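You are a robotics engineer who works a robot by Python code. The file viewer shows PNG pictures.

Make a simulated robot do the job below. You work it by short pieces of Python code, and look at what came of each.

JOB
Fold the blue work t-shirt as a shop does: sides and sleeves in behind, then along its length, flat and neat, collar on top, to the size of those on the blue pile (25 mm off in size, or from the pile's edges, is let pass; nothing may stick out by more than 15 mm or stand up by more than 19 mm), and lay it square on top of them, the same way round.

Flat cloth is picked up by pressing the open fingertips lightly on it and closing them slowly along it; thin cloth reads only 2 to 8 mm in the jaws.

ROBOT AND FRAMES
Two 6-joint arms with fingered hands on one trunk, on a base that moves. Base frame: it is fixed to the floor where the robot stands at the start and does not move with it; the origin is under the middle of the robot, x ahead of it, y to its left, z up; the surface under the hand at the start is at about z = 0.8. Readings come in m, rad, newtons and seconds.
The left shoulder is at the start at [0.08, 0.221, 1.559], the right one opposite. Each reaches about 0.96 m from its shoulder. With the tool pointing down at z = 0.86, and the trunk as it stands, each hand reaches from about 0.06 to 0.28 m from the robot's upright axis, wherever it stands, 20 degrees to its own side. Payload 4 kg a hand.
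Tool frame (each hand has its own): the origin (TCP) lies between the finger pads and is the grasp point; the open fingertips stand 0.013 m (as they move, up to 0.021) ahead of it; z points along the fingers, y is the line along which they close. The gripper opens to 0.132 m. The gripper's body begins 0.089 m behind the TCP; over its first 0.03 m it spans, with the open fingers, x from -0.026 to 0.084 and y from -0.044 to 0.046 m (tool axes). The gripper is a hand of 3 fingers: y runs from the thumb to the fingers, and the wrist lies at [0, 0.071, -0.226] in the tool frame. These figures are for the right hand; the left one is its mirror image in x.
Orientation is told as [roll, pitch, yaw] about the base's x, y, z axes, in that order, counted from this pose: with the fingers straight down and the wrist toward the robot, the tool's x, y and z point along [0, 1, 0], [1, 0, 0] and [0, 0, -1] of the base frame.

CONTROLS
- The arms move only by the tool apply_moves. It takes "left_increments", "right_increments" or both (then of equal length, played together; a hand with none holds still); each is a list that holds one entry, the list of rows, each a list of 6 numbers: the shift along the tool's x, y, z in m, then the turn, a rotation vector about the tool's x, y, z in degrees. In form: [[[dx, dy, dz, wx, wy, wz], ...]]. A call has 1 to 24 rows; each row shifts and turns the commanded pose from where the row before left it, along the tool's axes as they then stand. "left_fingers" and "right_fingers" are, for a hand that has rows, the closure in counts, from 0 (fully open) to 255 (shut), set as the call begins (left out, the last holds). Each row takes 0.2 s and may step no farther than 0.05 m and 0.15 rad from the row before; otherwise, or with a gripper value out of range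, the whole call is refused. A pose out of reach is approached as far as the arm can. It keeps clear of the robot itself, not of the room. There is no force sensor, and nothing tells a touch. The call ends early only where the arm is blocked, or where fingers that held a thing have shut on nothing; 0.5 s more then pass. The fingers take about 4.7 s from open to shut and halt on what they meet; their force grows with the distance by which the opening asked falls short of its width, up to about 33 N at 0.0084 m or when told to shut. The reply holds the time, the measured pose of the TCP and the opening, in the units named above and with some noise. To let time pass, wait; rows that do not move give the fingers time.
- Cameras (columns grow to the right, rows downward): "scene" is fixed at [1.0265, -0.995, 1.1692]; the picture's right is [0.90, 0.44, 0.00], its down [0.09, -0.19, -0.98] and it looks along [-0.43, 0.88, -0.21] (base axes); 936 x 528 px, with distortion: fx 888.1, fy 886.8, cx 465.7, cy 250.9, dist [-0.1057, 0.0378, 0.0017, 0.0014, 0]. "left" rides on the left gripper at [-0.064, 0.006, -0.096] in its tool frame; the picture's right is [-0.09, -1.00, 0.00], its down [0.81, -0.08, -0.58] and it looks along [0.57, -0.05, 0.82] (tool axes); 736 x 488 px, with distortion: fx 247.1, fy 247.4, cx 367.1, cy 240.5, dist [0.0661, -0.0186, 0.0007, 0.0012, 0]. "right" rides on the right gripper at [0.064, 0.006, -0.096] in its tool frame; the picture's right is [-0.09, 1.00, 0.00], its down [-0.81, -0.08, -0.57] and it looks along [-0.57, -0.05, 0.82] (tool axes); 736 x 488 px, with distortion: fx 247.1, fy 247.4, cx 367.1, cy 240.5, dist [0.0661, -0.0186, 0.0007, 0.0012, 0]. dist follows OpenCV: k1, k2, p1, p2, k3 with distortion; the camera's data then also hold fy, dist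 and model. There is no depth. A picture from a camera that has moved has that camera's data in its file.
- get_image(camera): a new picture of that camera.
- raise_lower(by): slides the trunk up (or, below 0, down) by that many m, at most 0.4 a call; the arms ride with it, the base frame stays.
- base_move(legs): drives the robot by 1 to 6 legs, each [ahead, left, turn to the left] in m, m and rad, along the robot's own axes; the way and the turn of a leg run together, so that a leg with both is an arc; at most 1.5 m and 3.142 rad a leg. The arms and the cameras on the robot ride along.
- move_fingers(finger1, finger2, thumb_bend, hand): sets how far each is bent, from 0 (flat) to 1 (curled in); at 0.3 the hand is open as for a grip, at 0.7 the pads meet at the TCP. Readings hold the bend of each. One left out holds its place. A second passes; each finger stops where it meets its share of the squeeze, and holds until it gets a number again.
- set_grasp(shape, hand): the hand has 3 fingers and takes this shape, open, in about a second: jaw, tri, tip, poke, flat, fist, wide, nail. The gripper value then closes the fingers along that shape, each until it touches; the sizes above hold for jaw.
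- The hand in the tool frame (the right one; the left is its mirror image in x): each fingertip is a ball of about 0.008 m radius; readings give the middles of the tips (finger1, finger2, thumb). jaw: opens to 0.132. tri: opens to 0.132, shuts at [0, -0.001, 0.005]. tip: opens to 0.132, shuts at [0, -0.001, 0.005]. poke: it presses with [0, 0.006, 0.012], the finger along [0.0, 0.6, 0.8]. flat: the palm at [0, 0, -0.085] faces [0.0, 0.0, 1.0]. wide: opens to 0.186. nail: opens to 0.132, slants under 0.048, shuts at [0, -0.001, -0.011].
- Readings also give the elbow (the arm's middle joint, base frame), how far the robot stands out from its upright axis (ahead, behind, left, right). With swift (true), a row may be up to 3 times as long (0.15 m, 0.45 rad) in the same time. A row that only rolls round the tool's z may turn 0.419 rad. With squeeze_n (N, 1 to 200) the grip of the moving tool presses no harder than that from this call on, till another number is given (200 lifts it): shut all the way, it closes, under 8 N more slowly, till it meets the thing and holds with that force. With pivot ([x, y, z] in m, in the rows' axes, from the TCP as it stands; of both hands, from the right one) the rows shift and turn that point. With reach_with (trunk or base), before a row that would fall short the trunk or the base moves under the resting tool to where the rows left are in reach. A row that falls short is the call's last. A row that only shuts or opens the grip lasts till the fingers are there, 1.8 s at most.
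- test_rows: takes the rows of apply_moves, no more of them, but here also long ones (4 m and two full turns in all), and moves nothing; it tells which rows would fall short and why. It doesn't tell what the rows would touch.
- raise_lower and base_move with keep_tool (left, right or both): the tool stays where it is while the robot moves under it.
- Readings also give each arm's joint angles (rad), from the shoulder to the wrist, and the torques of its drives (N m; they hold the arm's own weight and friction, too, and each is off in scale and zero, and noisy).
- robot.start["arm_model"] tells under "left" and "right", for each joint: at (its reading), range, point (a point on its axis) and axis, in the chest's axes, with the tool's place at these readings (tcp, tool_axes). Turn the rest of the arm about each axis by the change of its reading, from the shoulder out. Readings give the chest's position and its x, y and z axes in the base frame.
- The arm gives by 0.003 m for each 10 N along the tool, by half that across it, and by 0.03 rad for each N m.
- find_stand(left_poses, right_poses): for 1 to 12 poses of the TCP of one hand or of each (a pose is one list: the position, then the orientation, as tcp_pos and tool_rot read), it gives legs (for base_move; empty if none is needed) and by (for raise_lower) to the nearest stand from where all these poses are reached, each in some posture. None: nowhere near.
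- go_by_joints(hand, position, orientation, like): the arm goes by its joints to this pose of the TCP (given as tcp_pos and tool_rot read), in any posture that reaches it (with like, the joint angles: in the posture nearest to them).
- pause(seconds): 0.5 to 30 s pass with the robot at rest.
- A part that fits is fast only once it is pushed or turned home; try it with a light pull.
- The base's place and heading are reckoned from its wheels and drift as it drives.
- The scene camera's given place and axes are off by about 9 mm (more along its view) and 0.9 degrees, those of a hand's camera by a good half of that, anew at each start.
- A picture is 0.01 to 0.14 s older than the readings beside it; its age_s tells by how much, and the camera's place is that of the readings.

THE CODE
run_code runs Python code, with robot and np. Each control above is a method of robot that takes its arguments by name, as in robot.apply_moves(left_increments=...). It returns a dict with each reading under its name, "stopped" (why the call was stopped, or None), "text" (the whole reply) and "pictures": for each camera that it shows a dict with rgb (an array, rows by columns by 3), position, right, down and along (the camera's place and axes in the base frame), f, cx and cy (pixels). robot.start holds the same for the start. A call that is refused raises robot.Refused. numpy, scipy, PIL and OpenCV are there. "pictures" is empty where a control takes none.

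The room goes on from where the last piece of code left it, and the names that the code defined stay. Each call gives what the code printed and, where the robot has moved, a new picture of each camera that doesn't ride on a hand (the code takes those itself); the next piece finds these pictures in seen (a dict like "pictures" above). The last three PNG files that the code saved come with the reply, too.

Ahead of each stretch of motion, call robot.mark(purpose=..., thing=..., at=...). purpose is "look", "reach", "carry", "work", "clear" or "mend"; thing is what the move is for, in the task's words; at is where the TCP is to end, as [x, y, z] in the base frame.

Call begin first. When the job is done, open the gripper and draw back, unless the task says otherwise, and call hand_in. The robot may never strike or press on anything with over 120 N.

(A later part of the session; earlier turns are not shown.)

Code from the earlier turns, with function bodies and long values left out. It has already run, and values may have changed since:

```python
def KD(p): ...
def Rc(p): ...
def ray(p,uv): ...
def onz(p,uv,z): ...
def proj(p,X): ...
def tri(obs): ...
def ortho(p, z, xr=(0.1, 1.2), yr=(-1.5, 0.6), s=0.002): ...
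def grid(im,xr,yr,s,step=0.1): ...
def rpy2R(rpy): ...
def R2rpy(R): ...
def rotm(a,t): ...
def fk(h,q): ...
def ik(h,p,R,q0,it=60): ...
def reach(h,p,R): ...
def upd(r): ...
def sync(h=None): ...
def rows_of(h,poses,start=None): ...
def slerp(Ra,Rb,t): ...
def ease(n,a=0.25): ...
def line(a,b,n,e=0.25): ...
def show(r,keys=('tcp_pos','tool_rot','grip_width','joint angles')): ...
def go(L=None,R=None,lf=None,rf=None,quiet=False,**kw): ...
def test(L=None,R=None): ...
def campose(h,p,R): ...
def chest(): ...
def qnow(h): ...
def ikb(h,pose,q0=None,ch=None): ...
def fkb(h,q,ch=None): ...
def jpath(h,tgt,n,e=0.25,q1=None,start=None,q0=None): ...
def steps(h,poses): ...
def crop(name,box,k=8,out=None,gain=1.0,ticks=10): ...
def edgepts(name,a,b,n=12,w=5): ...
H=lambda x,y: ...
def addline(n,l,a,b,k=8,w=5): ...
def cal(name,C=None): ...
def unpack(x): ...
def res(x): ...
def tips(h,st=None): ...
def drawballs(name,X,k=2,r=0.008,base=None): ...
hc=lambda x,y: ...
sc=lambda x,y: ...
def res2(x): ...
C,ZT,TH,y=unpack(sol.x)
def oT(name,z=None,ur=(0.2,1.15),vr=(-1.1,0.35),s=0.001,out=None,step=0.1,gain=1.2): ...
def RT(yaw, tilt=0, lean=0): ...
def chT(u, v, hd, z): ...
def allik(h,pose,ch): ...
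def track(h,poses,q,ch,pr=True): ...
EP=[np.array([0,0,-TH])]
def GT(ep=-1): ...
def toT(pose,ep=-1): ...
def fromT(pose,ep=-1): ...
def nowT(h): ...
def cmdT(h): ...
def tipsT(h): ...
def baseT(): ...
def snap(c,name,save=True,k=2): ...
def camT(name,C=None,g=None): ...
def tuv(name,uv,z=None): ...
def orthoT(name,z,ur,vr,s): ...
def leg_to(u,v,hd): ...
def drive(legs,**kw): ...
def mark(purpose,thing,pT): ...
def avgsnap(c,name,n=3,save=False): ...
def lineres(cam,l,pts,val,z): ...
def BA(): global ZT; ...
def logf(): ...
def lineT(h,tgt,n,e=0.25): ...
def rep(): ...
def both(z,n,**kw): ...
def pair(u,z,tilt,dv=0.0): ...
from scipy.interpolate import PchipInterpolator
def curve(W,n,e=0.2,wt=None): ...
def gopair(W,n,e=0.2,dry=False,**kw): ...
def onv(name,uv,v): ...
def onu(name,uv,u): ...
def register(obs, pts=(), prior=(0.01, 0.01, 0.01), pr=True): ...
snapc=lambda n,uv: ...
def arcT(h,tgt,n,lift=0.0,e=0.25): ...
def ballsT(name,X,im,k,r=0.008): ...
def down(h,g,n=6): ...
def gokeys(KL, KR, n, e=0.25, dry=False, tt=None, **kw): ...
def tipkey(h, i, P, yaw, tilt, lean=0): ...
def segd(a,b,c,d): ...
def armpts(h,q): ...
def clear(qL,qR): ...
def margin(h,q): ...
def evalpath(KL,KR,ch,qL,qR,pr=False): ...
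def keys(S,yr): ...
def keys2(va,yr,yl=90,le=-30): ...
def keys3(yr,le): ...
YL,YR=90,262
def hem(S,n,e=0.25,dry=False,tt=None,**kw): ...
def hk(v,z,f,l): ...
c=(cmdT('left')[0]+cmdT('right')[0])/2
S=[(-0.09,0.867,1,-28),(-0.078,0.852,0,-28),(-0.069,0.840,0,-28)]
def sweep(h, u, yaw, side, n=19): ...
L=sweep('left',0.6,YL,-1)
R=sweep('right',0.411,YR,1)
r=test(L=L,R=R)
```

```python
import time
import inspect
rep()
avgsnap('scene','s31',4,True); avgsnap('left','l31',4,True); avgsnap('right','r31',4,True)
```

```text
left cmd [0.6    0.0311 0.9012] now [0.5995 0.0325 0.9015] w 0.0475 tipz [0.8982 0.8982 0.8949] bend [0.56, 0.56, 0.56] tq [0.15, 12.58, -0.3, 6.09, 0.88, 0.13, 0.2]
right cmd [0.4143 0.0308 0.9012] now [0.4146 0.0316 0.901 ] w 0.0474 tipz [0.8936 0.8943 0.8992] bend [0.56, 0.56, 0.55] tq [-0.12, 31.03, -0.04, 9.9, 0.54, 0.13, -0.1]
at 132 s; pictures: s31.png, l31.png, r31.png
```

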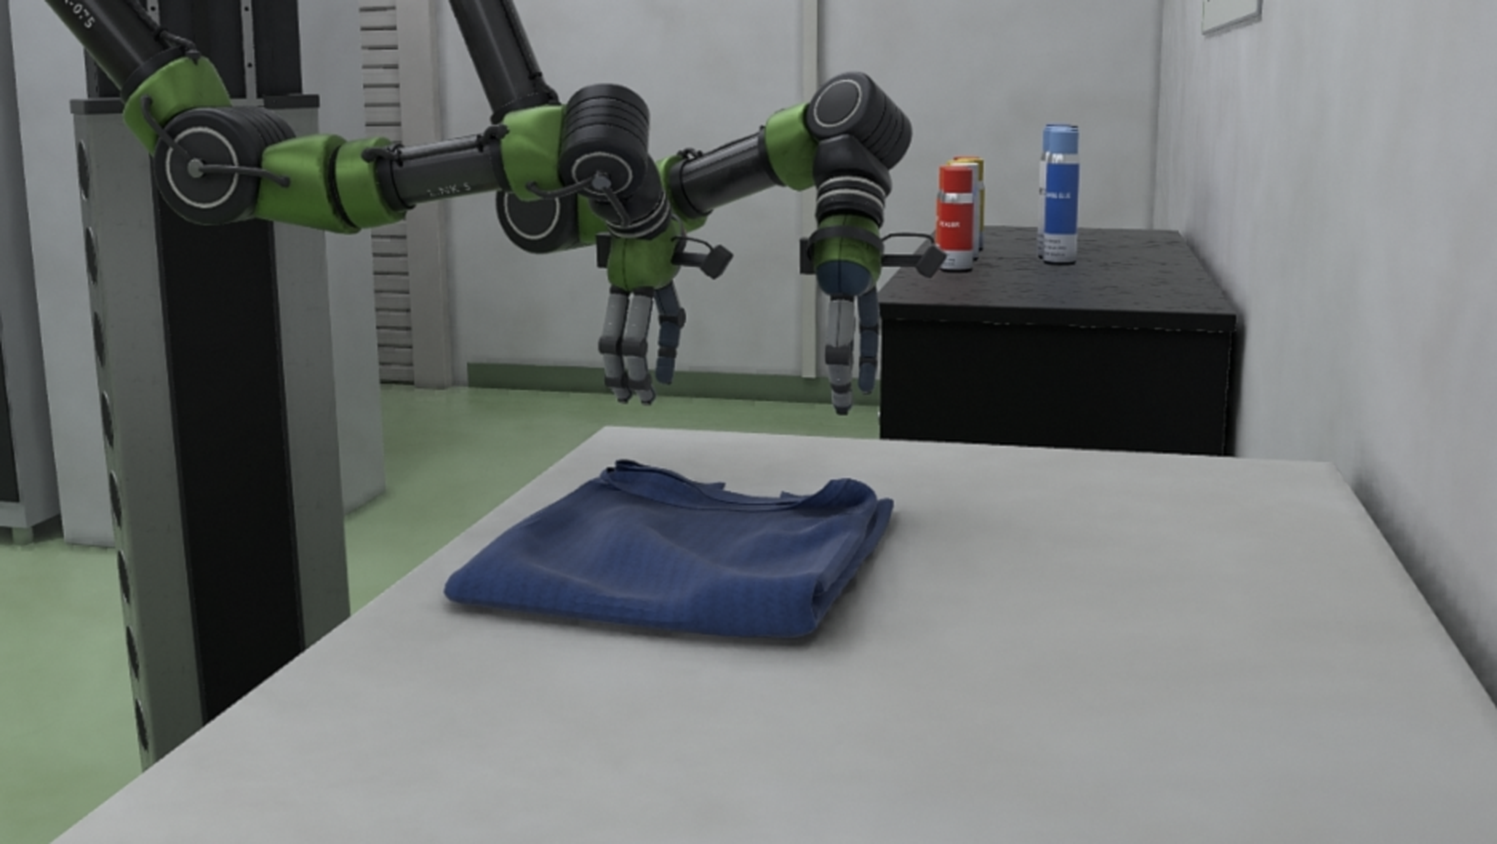

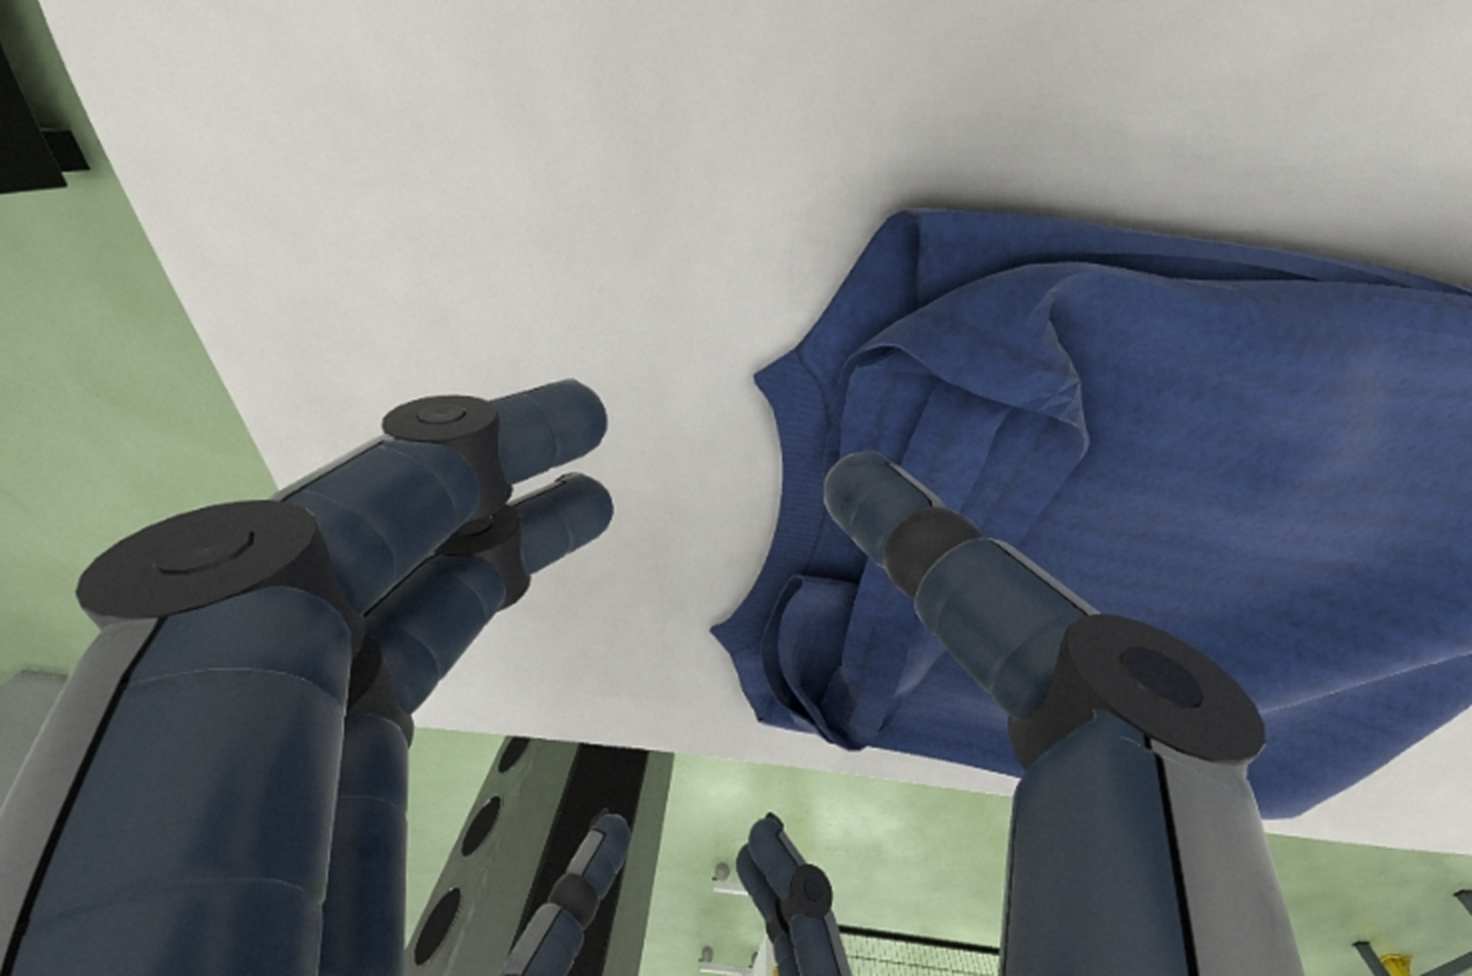

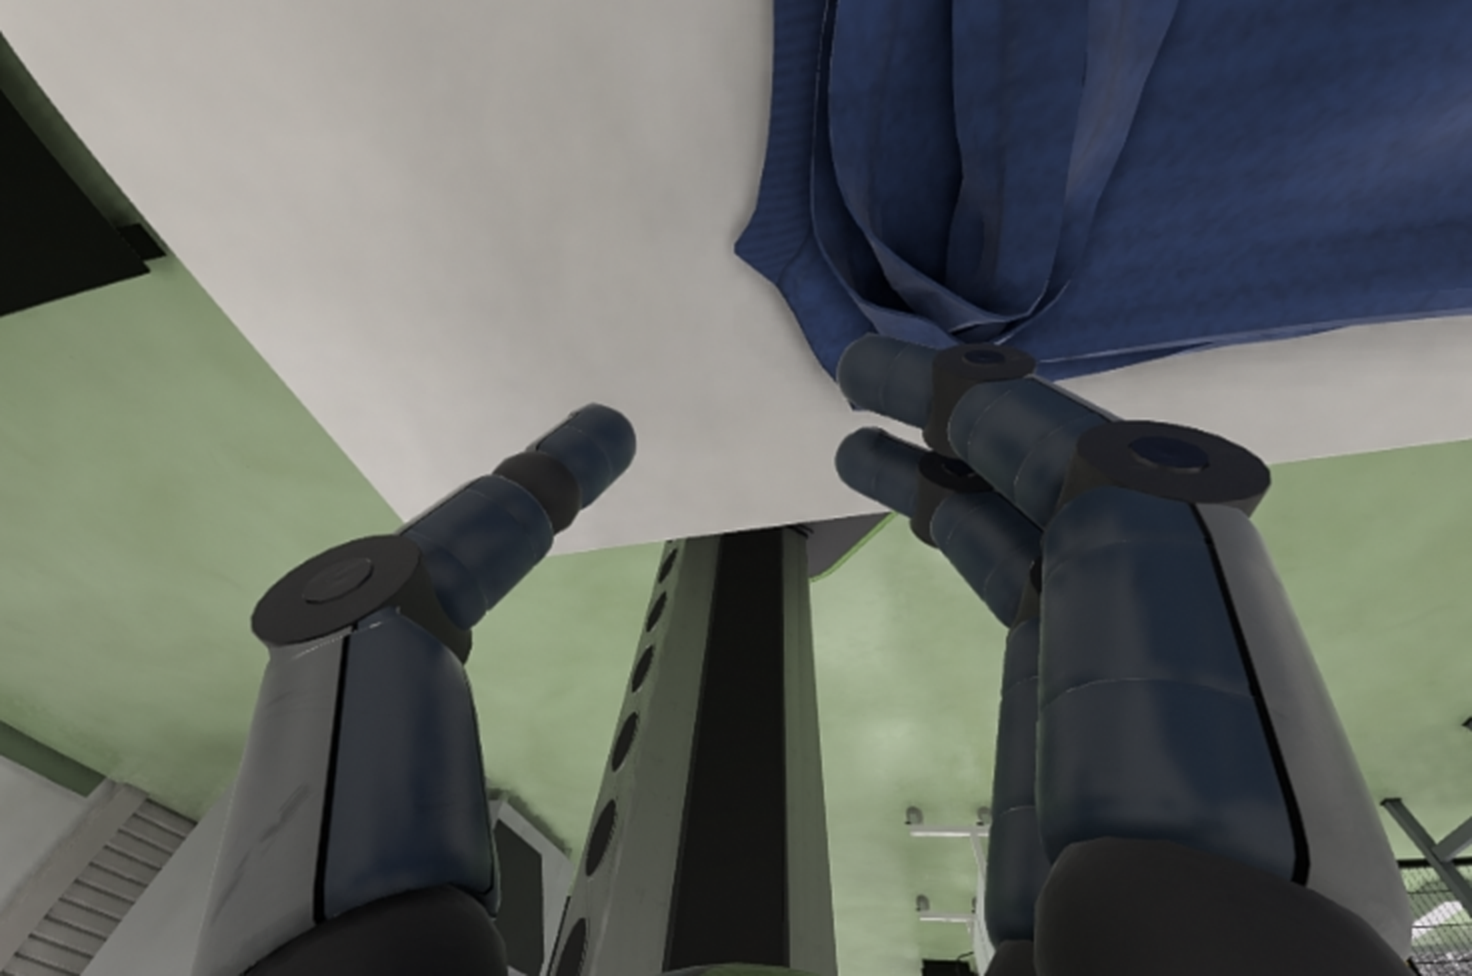

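```python
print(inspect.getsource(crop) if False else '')
crop('s31',(360,270,570,340),7,out='c1.png',gain=2.2)
crop('l31',(360,90,570,390),4,out='c2.png',gain=1.8)
crop('r31',(360,0,620,210),5,out='c3.png',gain=2.0)
```

```text
at 132 s; pictures: c1.png, c2.png, c3.png
```

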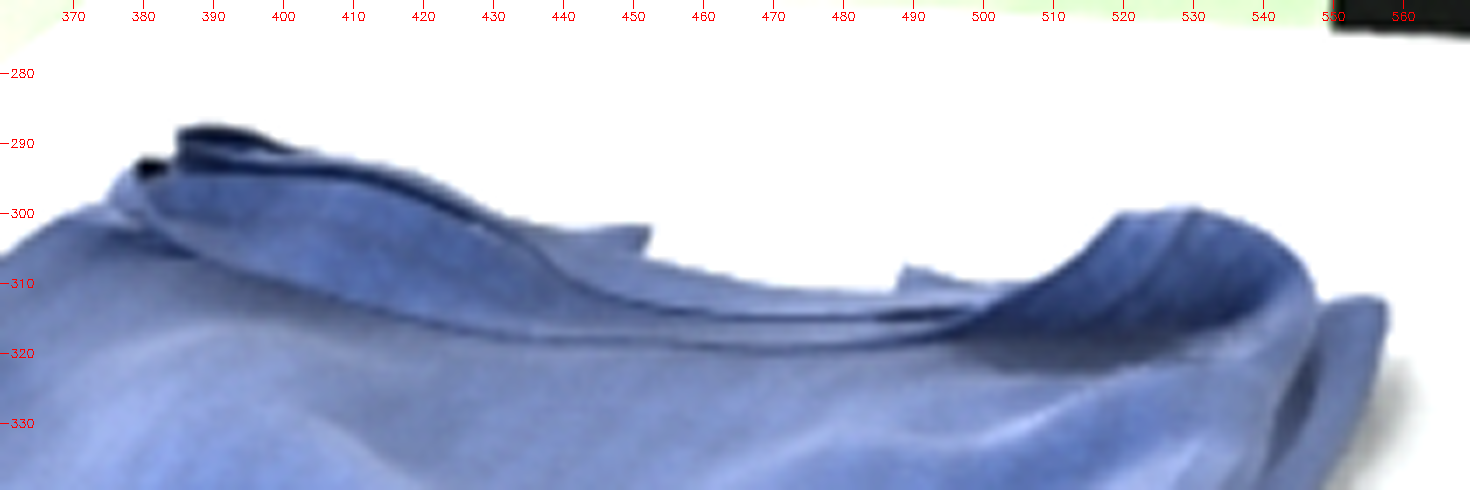

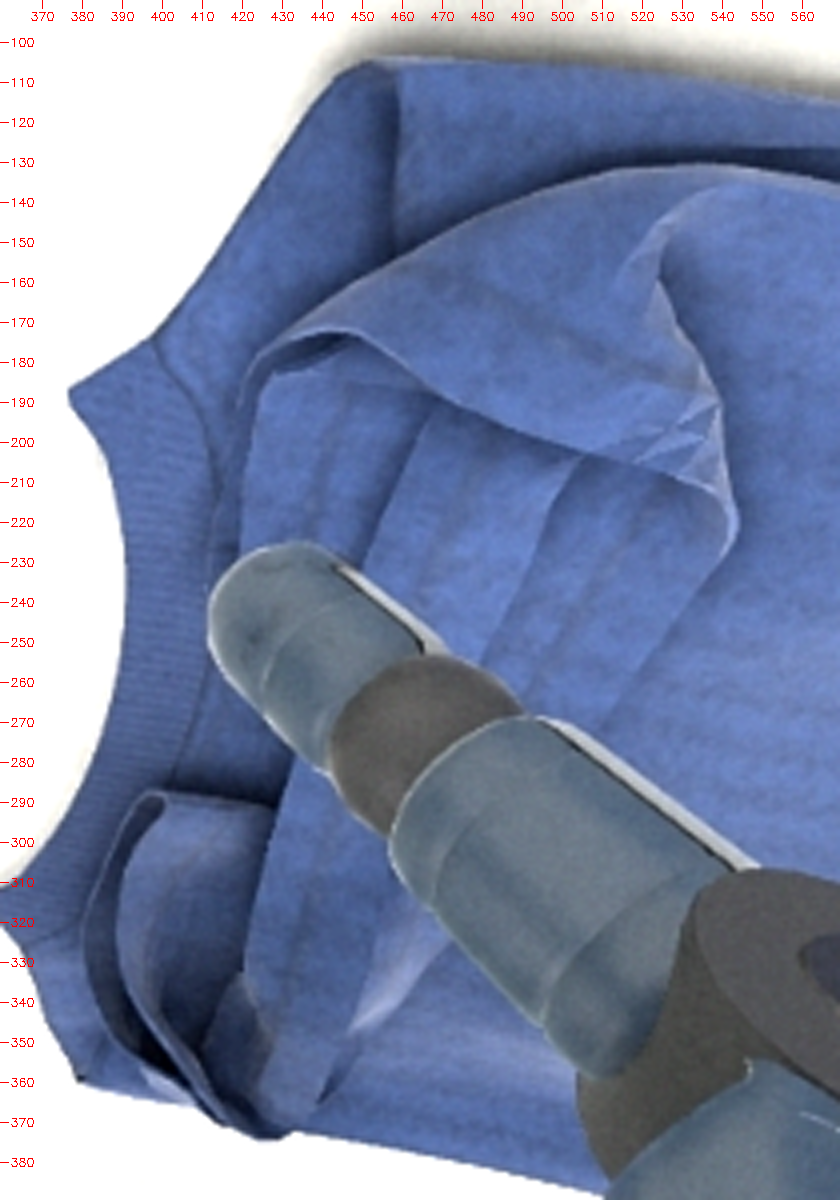

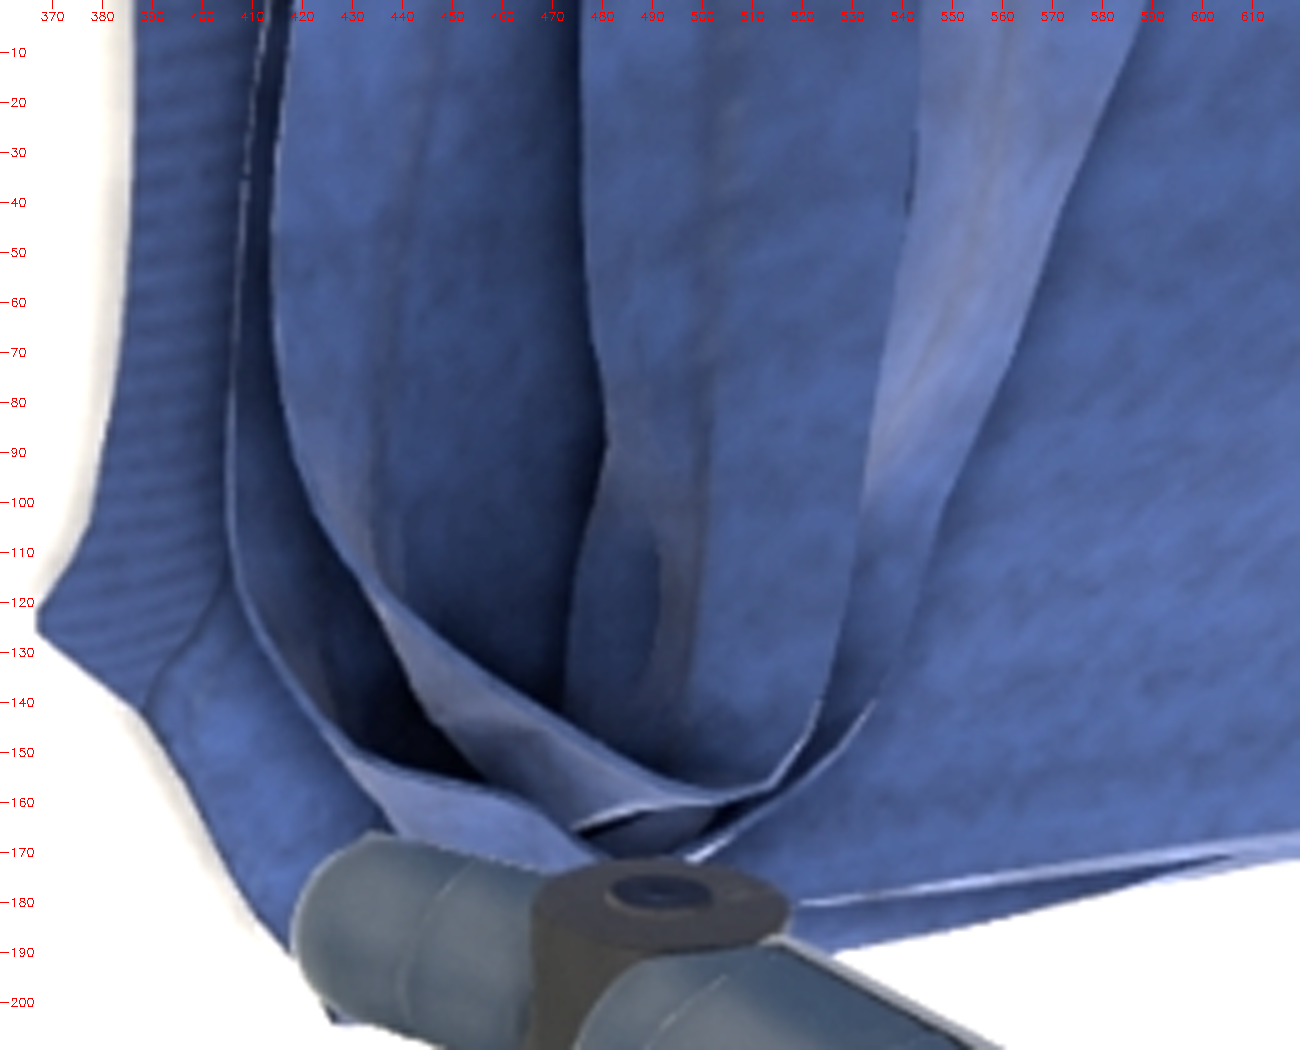

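```python
np.set_printoptions(precision=4,suppress=True)
for z in (0.82,0.83):
    print('z',z)
    print('right', tuv('r31',[(410,10),(416,10),(476,10),(543,10),(585,5),(406,90),(418,90),(481,90),(534,90),(550,90)],z))
    print('left', tuv('l31',[(425,190),(466,192),(503,205),(543,220),(510,270),(480,253),(450,230),(420,225)],z))
print('collar tips', tuv('r31',[(367,124)],0.808), tuv('l31',[(377,188),(355,315)],0.808), tuv('l31',[(452,105),(379,360)],0.81))
print('near corner tri')
print(tri([(camT('r31'),(474,166)),(camT('s31'),(385,291)),(camT('l31'),(419,371))]))
print(tri([(camT('r31'),(505,160)),(camT('s31'),(385,294))]))
print(tri([(camT('r31'),(498,171)),(camT('s31'),(379,294))]))
print('far corner')
print(tri([(camT('l31'),(540,192)),(camT('s31'),(528,300))]))
print(tri([(camT('l31'),(537,212)),(camT('s31'),(519,300))]))
print(tri([(camT('l31'),(524,162)),(camT('s31'),(541,309))]))
oT('l31',0.825,(0.33,0.68),(-0.2,0.06),0.0003,out='o1.png',step=0.02,gain=1.9)
oT('r31',0.825,(0.33,0.68),(-0.2,0.06),0.0003,out='o2.png',step=0.02,gain=2.0)
```

```text
z 0.82
right [[ 0.4828 -0.0003  0.82  ]
 [ 0.4821 -0.0032  0.82  ]
 [ 0.4746 -0.032   0.82  ]
 [ 0.4663 -0.063   0.82  ]
 [ 0.4633 -0.0814  0.82  ]
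 [ 0.4495  0.0062  0.82  ]
 [ 0.4478 -0.0007  0.82  ]
 [ 0.4391 -0.0359  0.82  ]
 [ 0.4318 -0.0643  0.82  ]
 [ 0.4297 -0.0726  0.82  ]]
left [[ 0.5946 -0.0076  0.82  ]
 [ 0.5961 -0.0356  0.82  ]
 [ 0.5894 -0.0634  0.82  ]
 [ 0.5811 -0.0945  0.82  ]
 [ 0.5334 -0.0909  0.82  ]
 [ 0.5469 -0.0622  0.82  ]
 [ 0.5649 -0.0334  0.82  ]
 [ 0.5664 -0.0101  0.82  ]]
z 0.83
right [[ 0.4821  0.0005  0.83  ]
 [ 0.4814 -0.0023  0.83  ]
 [ 0.4743 -0.0294  0.83  ]
 [ 0.4666 -0.0587  0.83  ]
 [ 0.4637 -0.0761  0.83  ]
 [ 0.4507  0.0065  0.83  ]
 [ 0.4491  0.      0.83  ]
 [ 0.4408 -0.0332  0.83  ]
 [ 0.434  -0.0599  0.83  ]
 [ 0.432  -0.0678  0.83  ]]
left [[ 0.5984 -0.0054  0.83  ]
 [ 0.5999 -0.0318  0.83  ]
 [ 0.5935 -0.0579  0.83  ]
 [ 0.5857 -0.0872  0.83  ]
 [ 0.5409 -0.0838  0.83  ]
 [ 0.5535 -0.0567  0.83  ]
 [ 0.5705 -0.0297  0.83  ]
 [ 0.5719 -0.0078  0.83  ]]
collar tips [[0.4346 0.0346 0.808 ]] [[0.5875 0.0259 0.808 ]
 [0.4404 0.0333 0.808 ]] [[ 0.6459 -0.0135  0.81  ]
 [ 0.3659 -0.0016  0.81  ]]
near corner tri
(array([ 0.4009, -0.035 ,  0.8367]), [0.0058505757671221265, 0.00033787300521218434, 0.005792923995146749])
(array([ 0.4025, -0.0462,  0.836 ]), [0.0018215015531579807, 0.00182150155315791])
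(array([ 0.394 , -0.0438,  0.8343]), [0.0005449399064795126, 0.0005449399064793468])
far corner
(array([ 0.6099, -0.0666,  0.8444]), [0.0003742661739089209, 0.0003742661739089355])
(array([ 0.5981, -0.0703,  0.8449]), [0.0006812520772218308, 0.000681252077221581])
(array([ 0.6243, -0.0579,  0.8308]), [0.0023952958534985895, 0.0023952958534984342])
at 132 s; pictures: o1.png, o2.png
```

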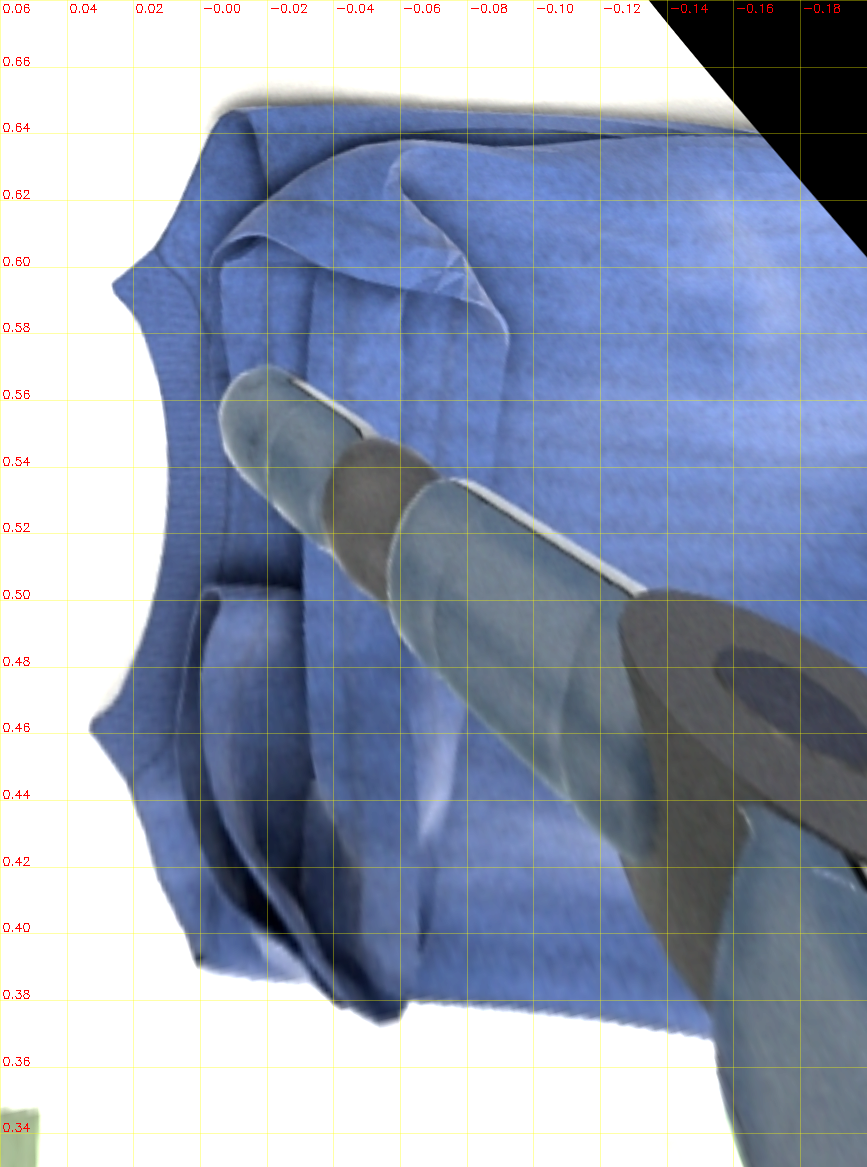

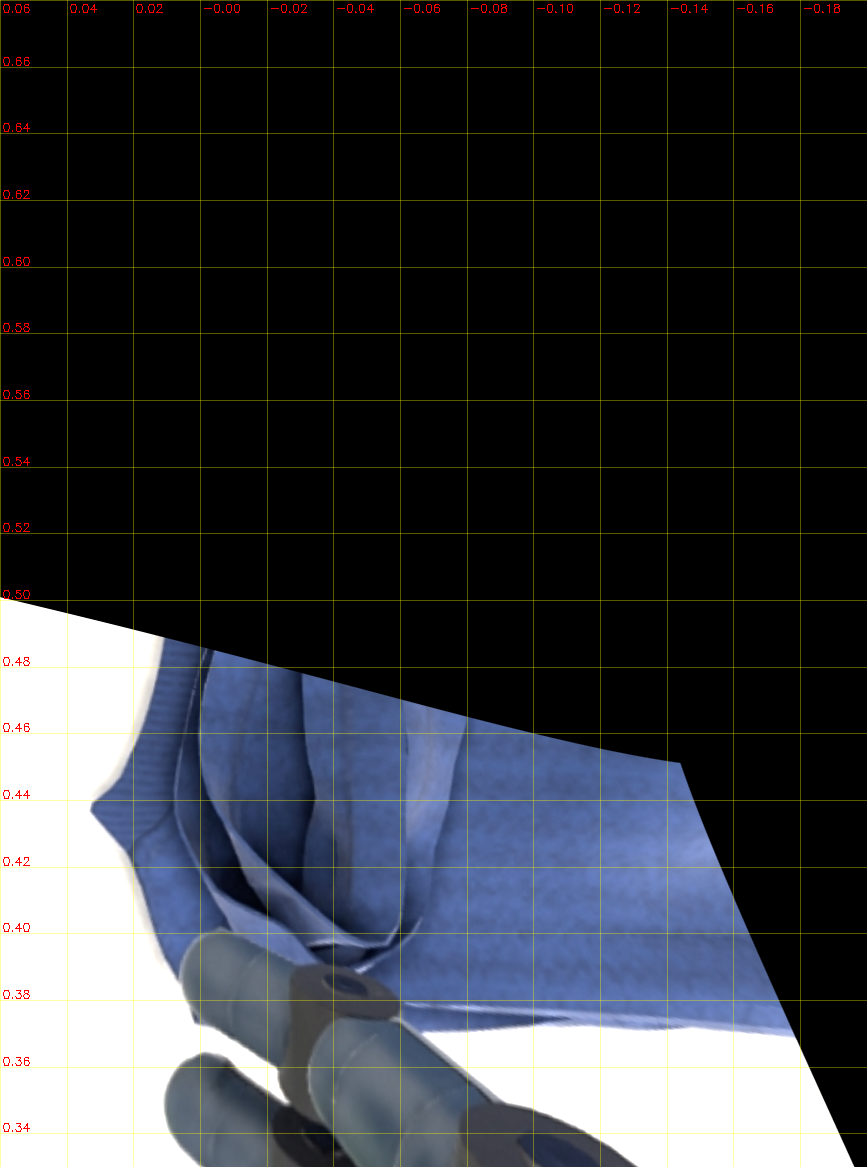

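```python
print(onv('s31',(470,319),-0.082), onv('s31',(470,315),-0.06), onv('s31',(420,317),-0.07), onv('s31',(420,296),-0.06))
print('cabinet', onu('s31',(773,197),1.06))
print(tipkey('left',2,(0.575,-0.11,0.825),90,0,18), tipkey('right',3,(0.435,-0.10,0.825),262,0,18))
def tk(h,i,P,yaw,tilt,lean): 
    k=tipkey(h,i,P,yaw,tilt,lean); return tuple(k[:5])+(lean,)
KL=[(0.600,0.0311,0.9012,90,0,4), tk('left',2,(0.582,-0.085,0.878),90,-2,12), tk('left',2,(0.575,-0.122,0.85),90,-4,17), tk('left',2,(0.575,-0.112,0.8255),90,-4,18)]
KR=[(0.4143,0.0308,0.9012,262,0,4), tk('right',3,(0.428,-0.075,0.878),264,0,12), tk('right',3,(0.435,-0.112,0.85),266,0,17), tk('right',3,(0.435,-0.102,0.8255),266,0,18)]
KL2=[KL[-1],tk('left',2,(0.582,-0.07,0.825),90,-4,16),tk('left',2,(0.60,-0.03,0.8245),90,-3,12),tk('left',2,(0.617,0.012,0.824),90,-2,8),tk('left',2,(0.62,0.03,0.85),90,0,6),tk('left',2,(0.615,0.025,0.895),90,0,4)]
KR2=[KR[-1],tk('right',3,(0.43,-0.06,0.825),266,0,16),tk('right',3,(0.415,-0.025,0.8245),266,0,12),tk('right',3,(0.402,0.016,0.824),266,0,8),tk('right',3,(0.40,0.033,0.85),265,0,6),tk('right',3,(0.405,0.025,0.895),264,0,4)]
print(np.array(KL+KL2)); print(np.array(KR+KR2))
r=gokeys(KL+KL2[1:],KR+KR2[1:],22,dry=True)
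print(r if isinstance(r,str) else type(r))
```

```text
[ 0.5345 -0.082   0.8177] [ 0.5296 -0.06    0.8164] [ 0.4615 -0.07    0.8122] [ 0.4592 -0.06    0.8393]
cabinet [1.06   1.1663 0.801 ]
(np.float64(0.5751), np.float64(-0.0805145419478493), np.float64(0.8391016936378174), 90, 0) (np.float64(0.4394481862118762), np.float64(-0.07211159215637186), np.float64(0.8392662310149505), 262, 0)
[[ 0.6     0.0311  0.9012 90.      0.      4.    ]
 [ 0.5825 -0.0542  0.8889 90.     -2.     12.    ]
 [ 0.576  -0.0923  0.8635 90.     -4.     17.    ]
 [ 0.5761 -0.0825  0.8396 90.     -4.     18.    ]
 [ 0.5761 -0.0825  0.8396 90.     -4.     18.    ]
 [ 0.583  -0.04    0.838  90.     -4.     16.    ]
 [ 0.6007  0.0008  0.8354 90.     -3.     12.    ]
 [ 0.6174  0.0435  0.8328 90.     -2.      8.    ]
 [ 0.6201  0.0618  0.8577 90.      0.      6.    ]
 [ 0.6151  0.057   0.9015 90.      0.      4.    ]]
[[  0.4143   0.0308   0.9012 262.       0.       4.    ]
 [  0.4314  -0.0456   0.8893 264.       0.      12.    ]
 [  0.4373  -0.0836   0.8638 266.       0.      17.    ]
 [  0.4373  -0.0739   0.8398 266.       0.      18.    ]
 [  0.4373  -0.0739   0.8398 266.       0.      18.    ]
 [  0.4323  -0.0314   0.8383 266.       0.      16.    ]
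 [  0.4173   0.0045   0.8358 266.       0.      12.    ]
 [  0.4043   0.0462   0.8332 266.       0.       8.    ]
 [  0.4028   0.0634   0.8582 265.       0.       6.    ]
 [  0.4084   0.0556   0.9021 264.       0.       4.    ]]
[(np.float64(0.0263), np.float64(0.05)), (np.float64(0.0244), np.float64(0.05))]
every row is in reach
left fingertips at the last pose, as now bent (base frame): [[0.592, 0.216, 0.899], [0.568, 0.211, 0.899], [0.594, 0.151, 0.895]]
right fingertips at the last pose, as now bent (base frame): [[0.401, 0.107, 0.895], [0.377, 0.105, 0.895], [0.382, 0.169, 0.9]]
<class 'dict'>
at 132 s; pictures: scene
```

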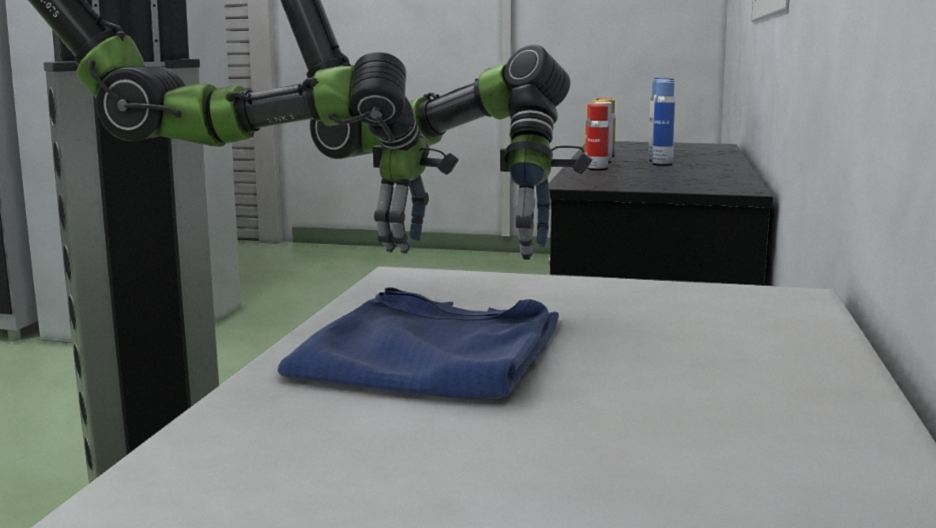

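```python
KL=[(0.600,0.0311,0.9012,90,0,4), tk('left',2,(0.595,-0.085,0.88),90,-1,12), tk('left',2,(0.59,-0.12,0.85),90,-2,17), tk('left',2,(0.59,-0.112,0.825),90,-2,18)]
KR=[(0.4143,0.0308,0.9012,262,0,4), tk('right',3,(0.422,-0.07,0.88),264,0,12), tk('right',3,(0.428,-0.105,0.85),266,0,17), tk('right',3,(0.428,-0.097,0.8245),266,0,18)]
r=gokeys(KL,KR,8,dry=True)
if 'fall short' not in r['text']:
    mark('work','blue work t-shirt: smooth the turned-back hem',KL[-1][:3])
    gokeys(KL,KR,8)
    rep()
    avgsnap('scene','s32',3,True); avgsnap('left','l32',3,True); avgsnap('right','r32',3,True)
```

```text
[(np.float64(0.0386), np.float64(0.061)), (np.float64(0.0322), np.float64(0.062))]
every row is in reach
left fingertips at the last pose, as now bent (base frame): [[0.598, 0.074, 0.844], [0.575, 0.069, 0.845], [0.599, 0.012, 0.825]]
right fingertips at the last pose, as now bent (base frame): [[0.45, -0.006, 0.824], [0.426, -0.01, 0.825], [0.429, 0.052, 0.845]]
left cmd [ 0.5906 -0.0825  0.8391] now [ 0.5906 -0.0818  0.8391] w 0.0475 tipz [0.8434 0.8441 0.8249] bend [0.56, 0.56, 0.56] tq [0.24, 13.57, -0.81, 6.93, 0.41, -0.12, 0.15]
right cmd [ 0.4303 -0.0689  0.8388] now [ 0.4304 -0.0688  0.8386] w 0.0474 tipz [0.8237 0.8248 0.8449] bend [0.56, 0.56, 0.55] tq [-1.11, 31.83, -0.5, 9.98, 0.79, -0.35, 0.05]
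at 135 s; pictures: scene, s32.png, l32.png, r32.png
```

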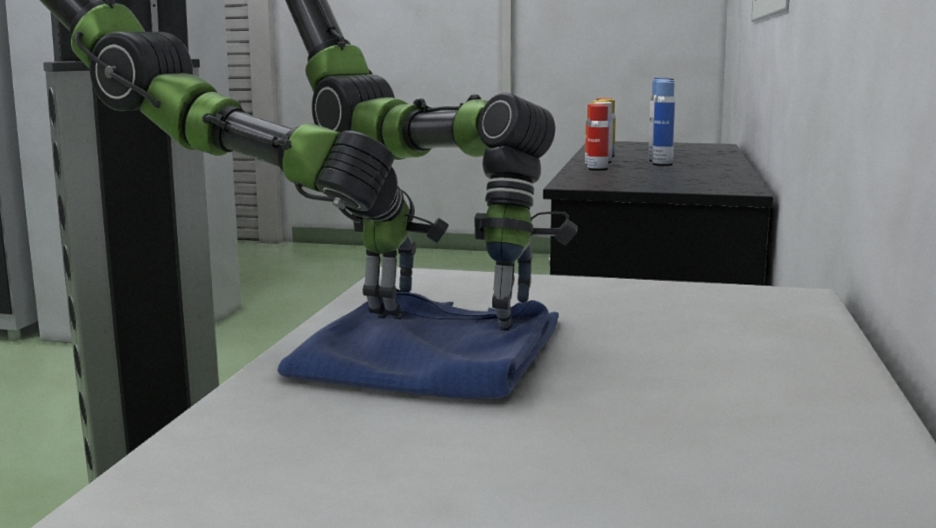

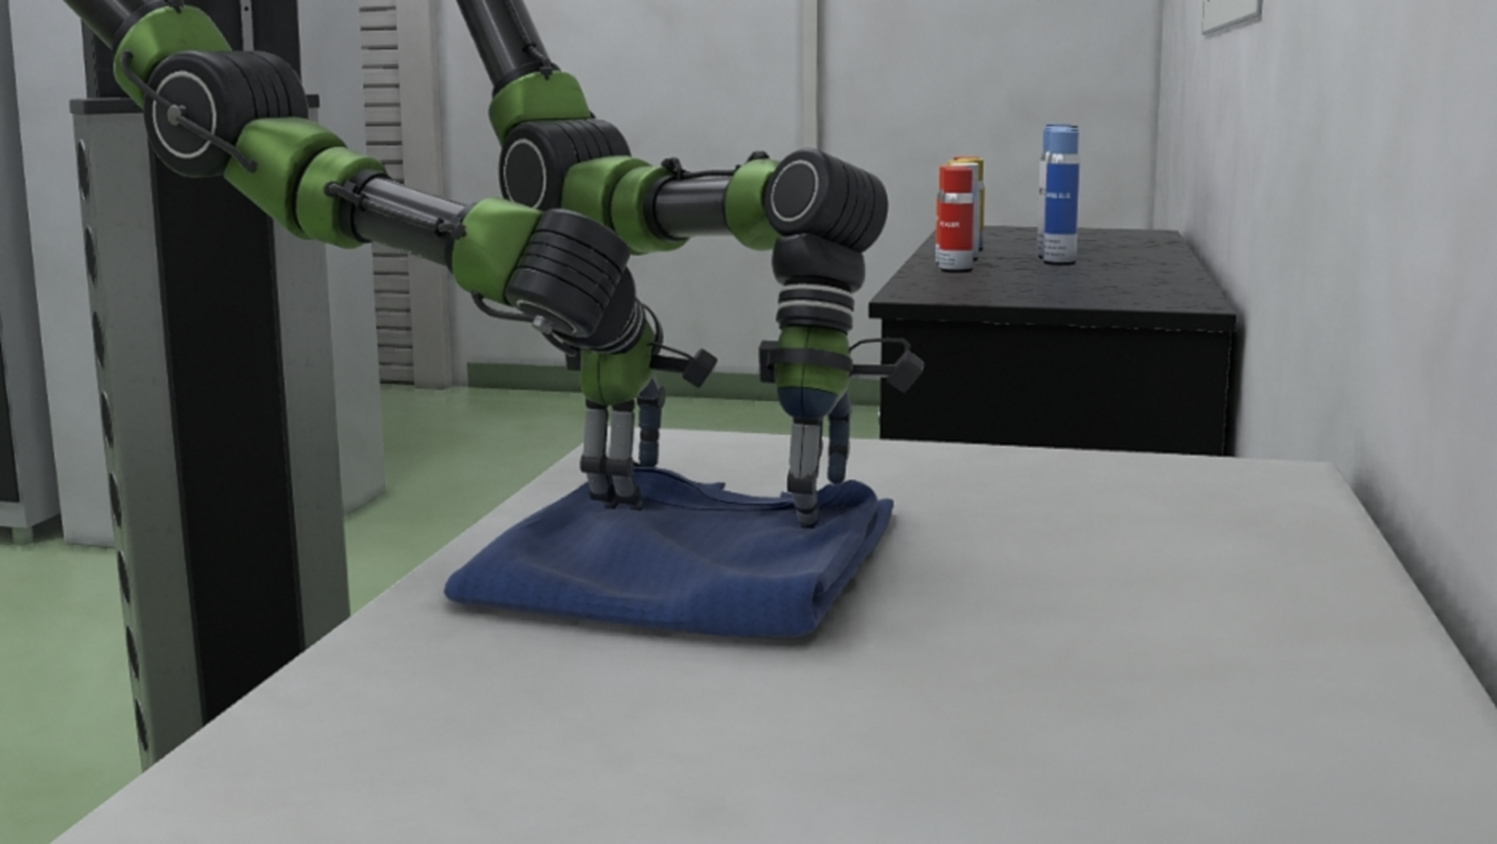

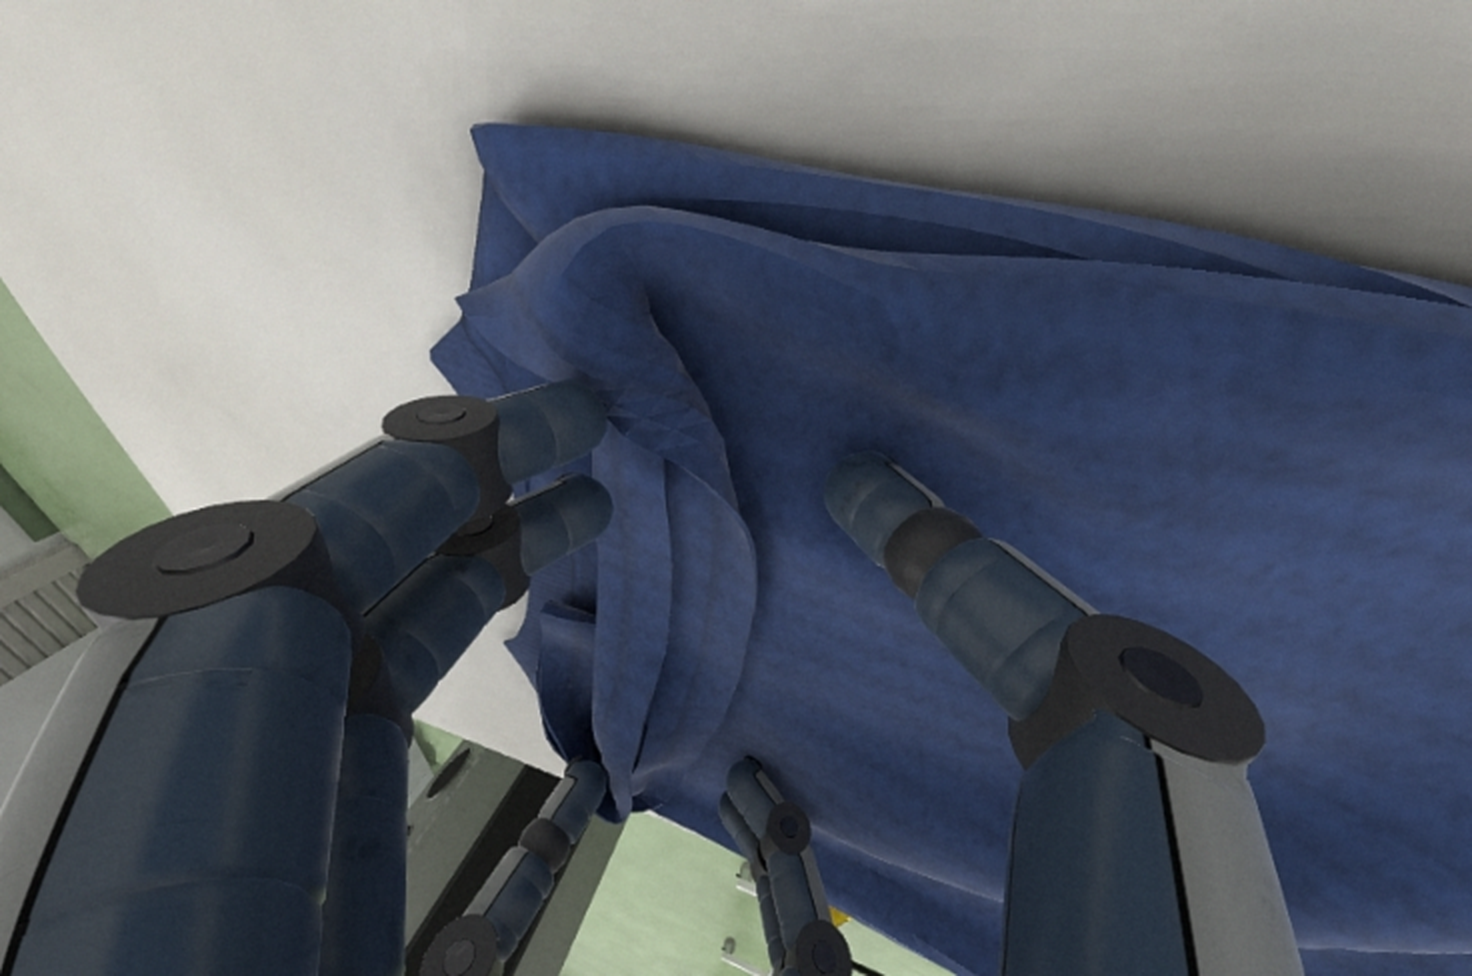

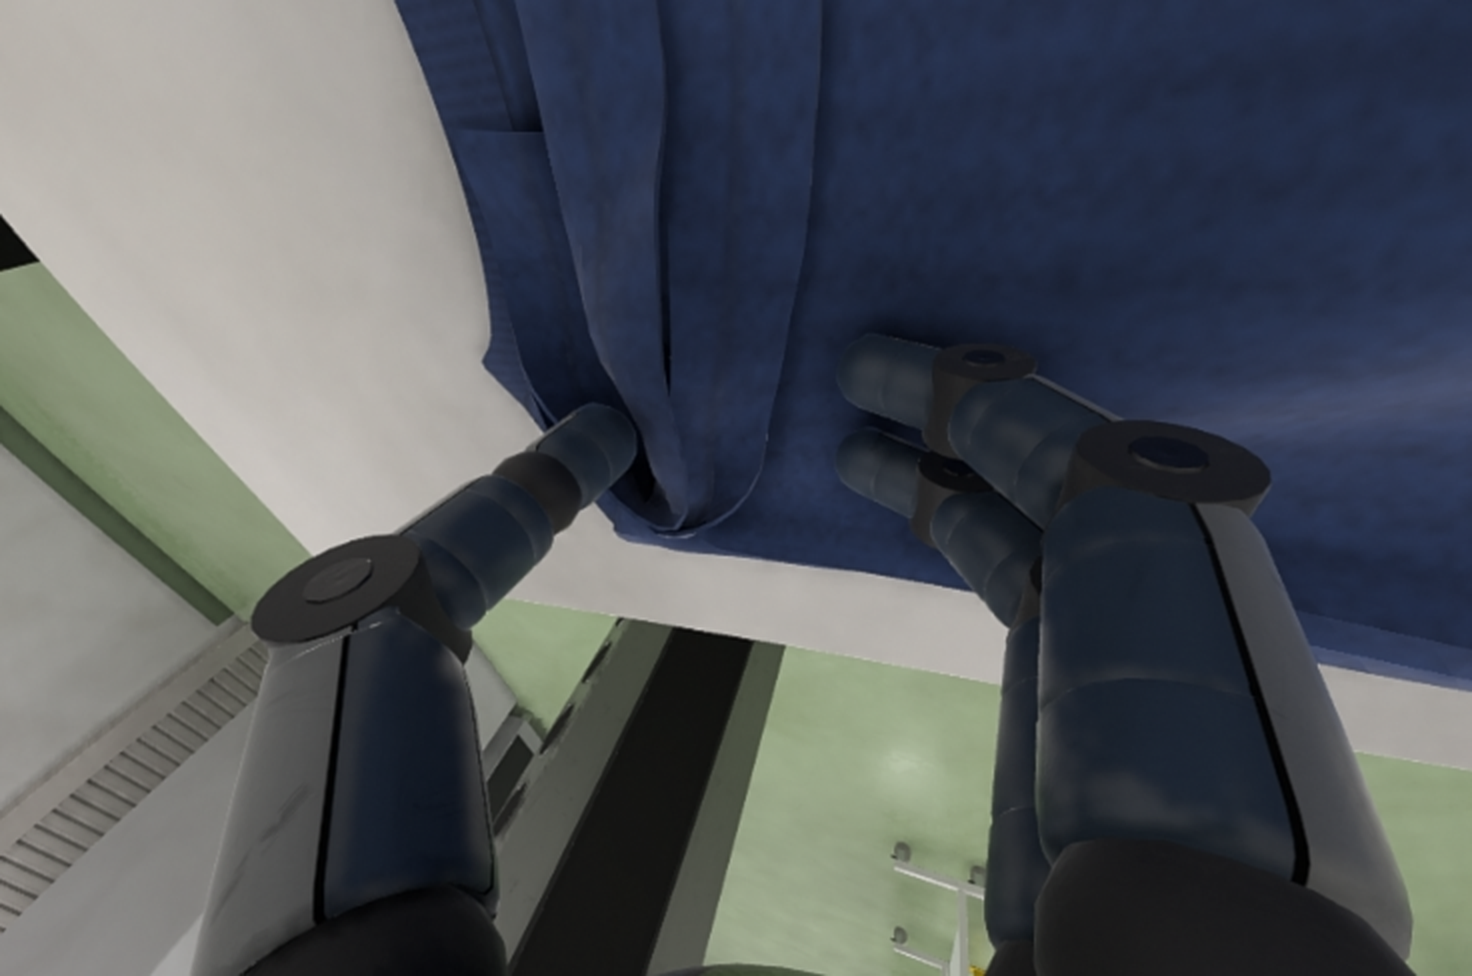

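```python
KL2=[KL[-1],tk('left',2,(0.592,-0.09,0.8232),90,-2,18),tk('left',2,(0.597,-0.06,0.823),90,-2,17),tk('left',2,(0.606,-0.025,0.823),90,-2,15),tk('left',2,(0.616,0.012,0.823),90,-1,13),tk('left',2,(0.619,0.03,0.833),90,0,11),tk('left',2,(0.617,0.03,0.865),90,0,8),tk('left',2,(0.612,0.015,0.895),90,0,6)]
KR2=[KR[-1],tk('right',3,(0.427,-0.078,0.823),266,0,18),tk('right',3,(0.422,-0.05,0.823),266,0,17),tk('right',3,(0.413,-0.018,0.823),266,0,15),tk('right',3,(0.404,0.018,0.823),266,0,13),tk('right',3,(0.402,0.035,0.833),266,0,11),tk('right',3,(0.405,0.034,0.865),266,0,8),tk('right',3,(0.41,0.015,0.895),265,0,6)]
r=gokeys(KL2,KR2,18,e=0.15,dry=True)
if 'fall short' not in r['text']:
    mark('work','blue work t-shirt: smooth the turned-back hem',KL2[-1][:3])
    gokeys(KL2,KR2,18,e=0.15)
    rep()
    avgsnap('scene','s33',3,True); avgsnap('left','l33',3,True); avgsnap('right','r33',3,True)
```

```text
[(np.float64(0.0184), np.float64(0.025)), (np.float64(0.0179), np.float64(0.025))]
every row is in reach
left fingertips at the last pose, as now bent (base frame): [[0.591, 0.206, 0.901], [0.567, 0.2, 0.901], [0.593, 0.141, 0.895]]
right fingertips at the last pose, as now bent (base frame): [[0.408, 0.099, 0.895], [0.384, 0.096, 0.895], [0.388, 0.161, 0.902]]
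left cmd [0.6121 0.0468 0.9027] now [0.6119 0.0478 0.9024] w 0.0475 tipz [0.9003 0.9003 0.8947] bend [0.56, 0.56, 0.56] tq [-0.19, 12.14, -0.66, 7.02, 0.72, 0.01, 0.21]
right cmd [0.4128 0.0454 0.9032] now [0.4126 0.0469 0.903 ] w 0.0474 tipz [0.8944 0.8951 0.9025] bend [0.56, 0.56, 0.55] tq [-0.23, 30.86, -1.36, 9.68, 0.69, 0.07, -0.15]
at 139 s; pictures: scene, s33.png, l33.png, r33.png
```

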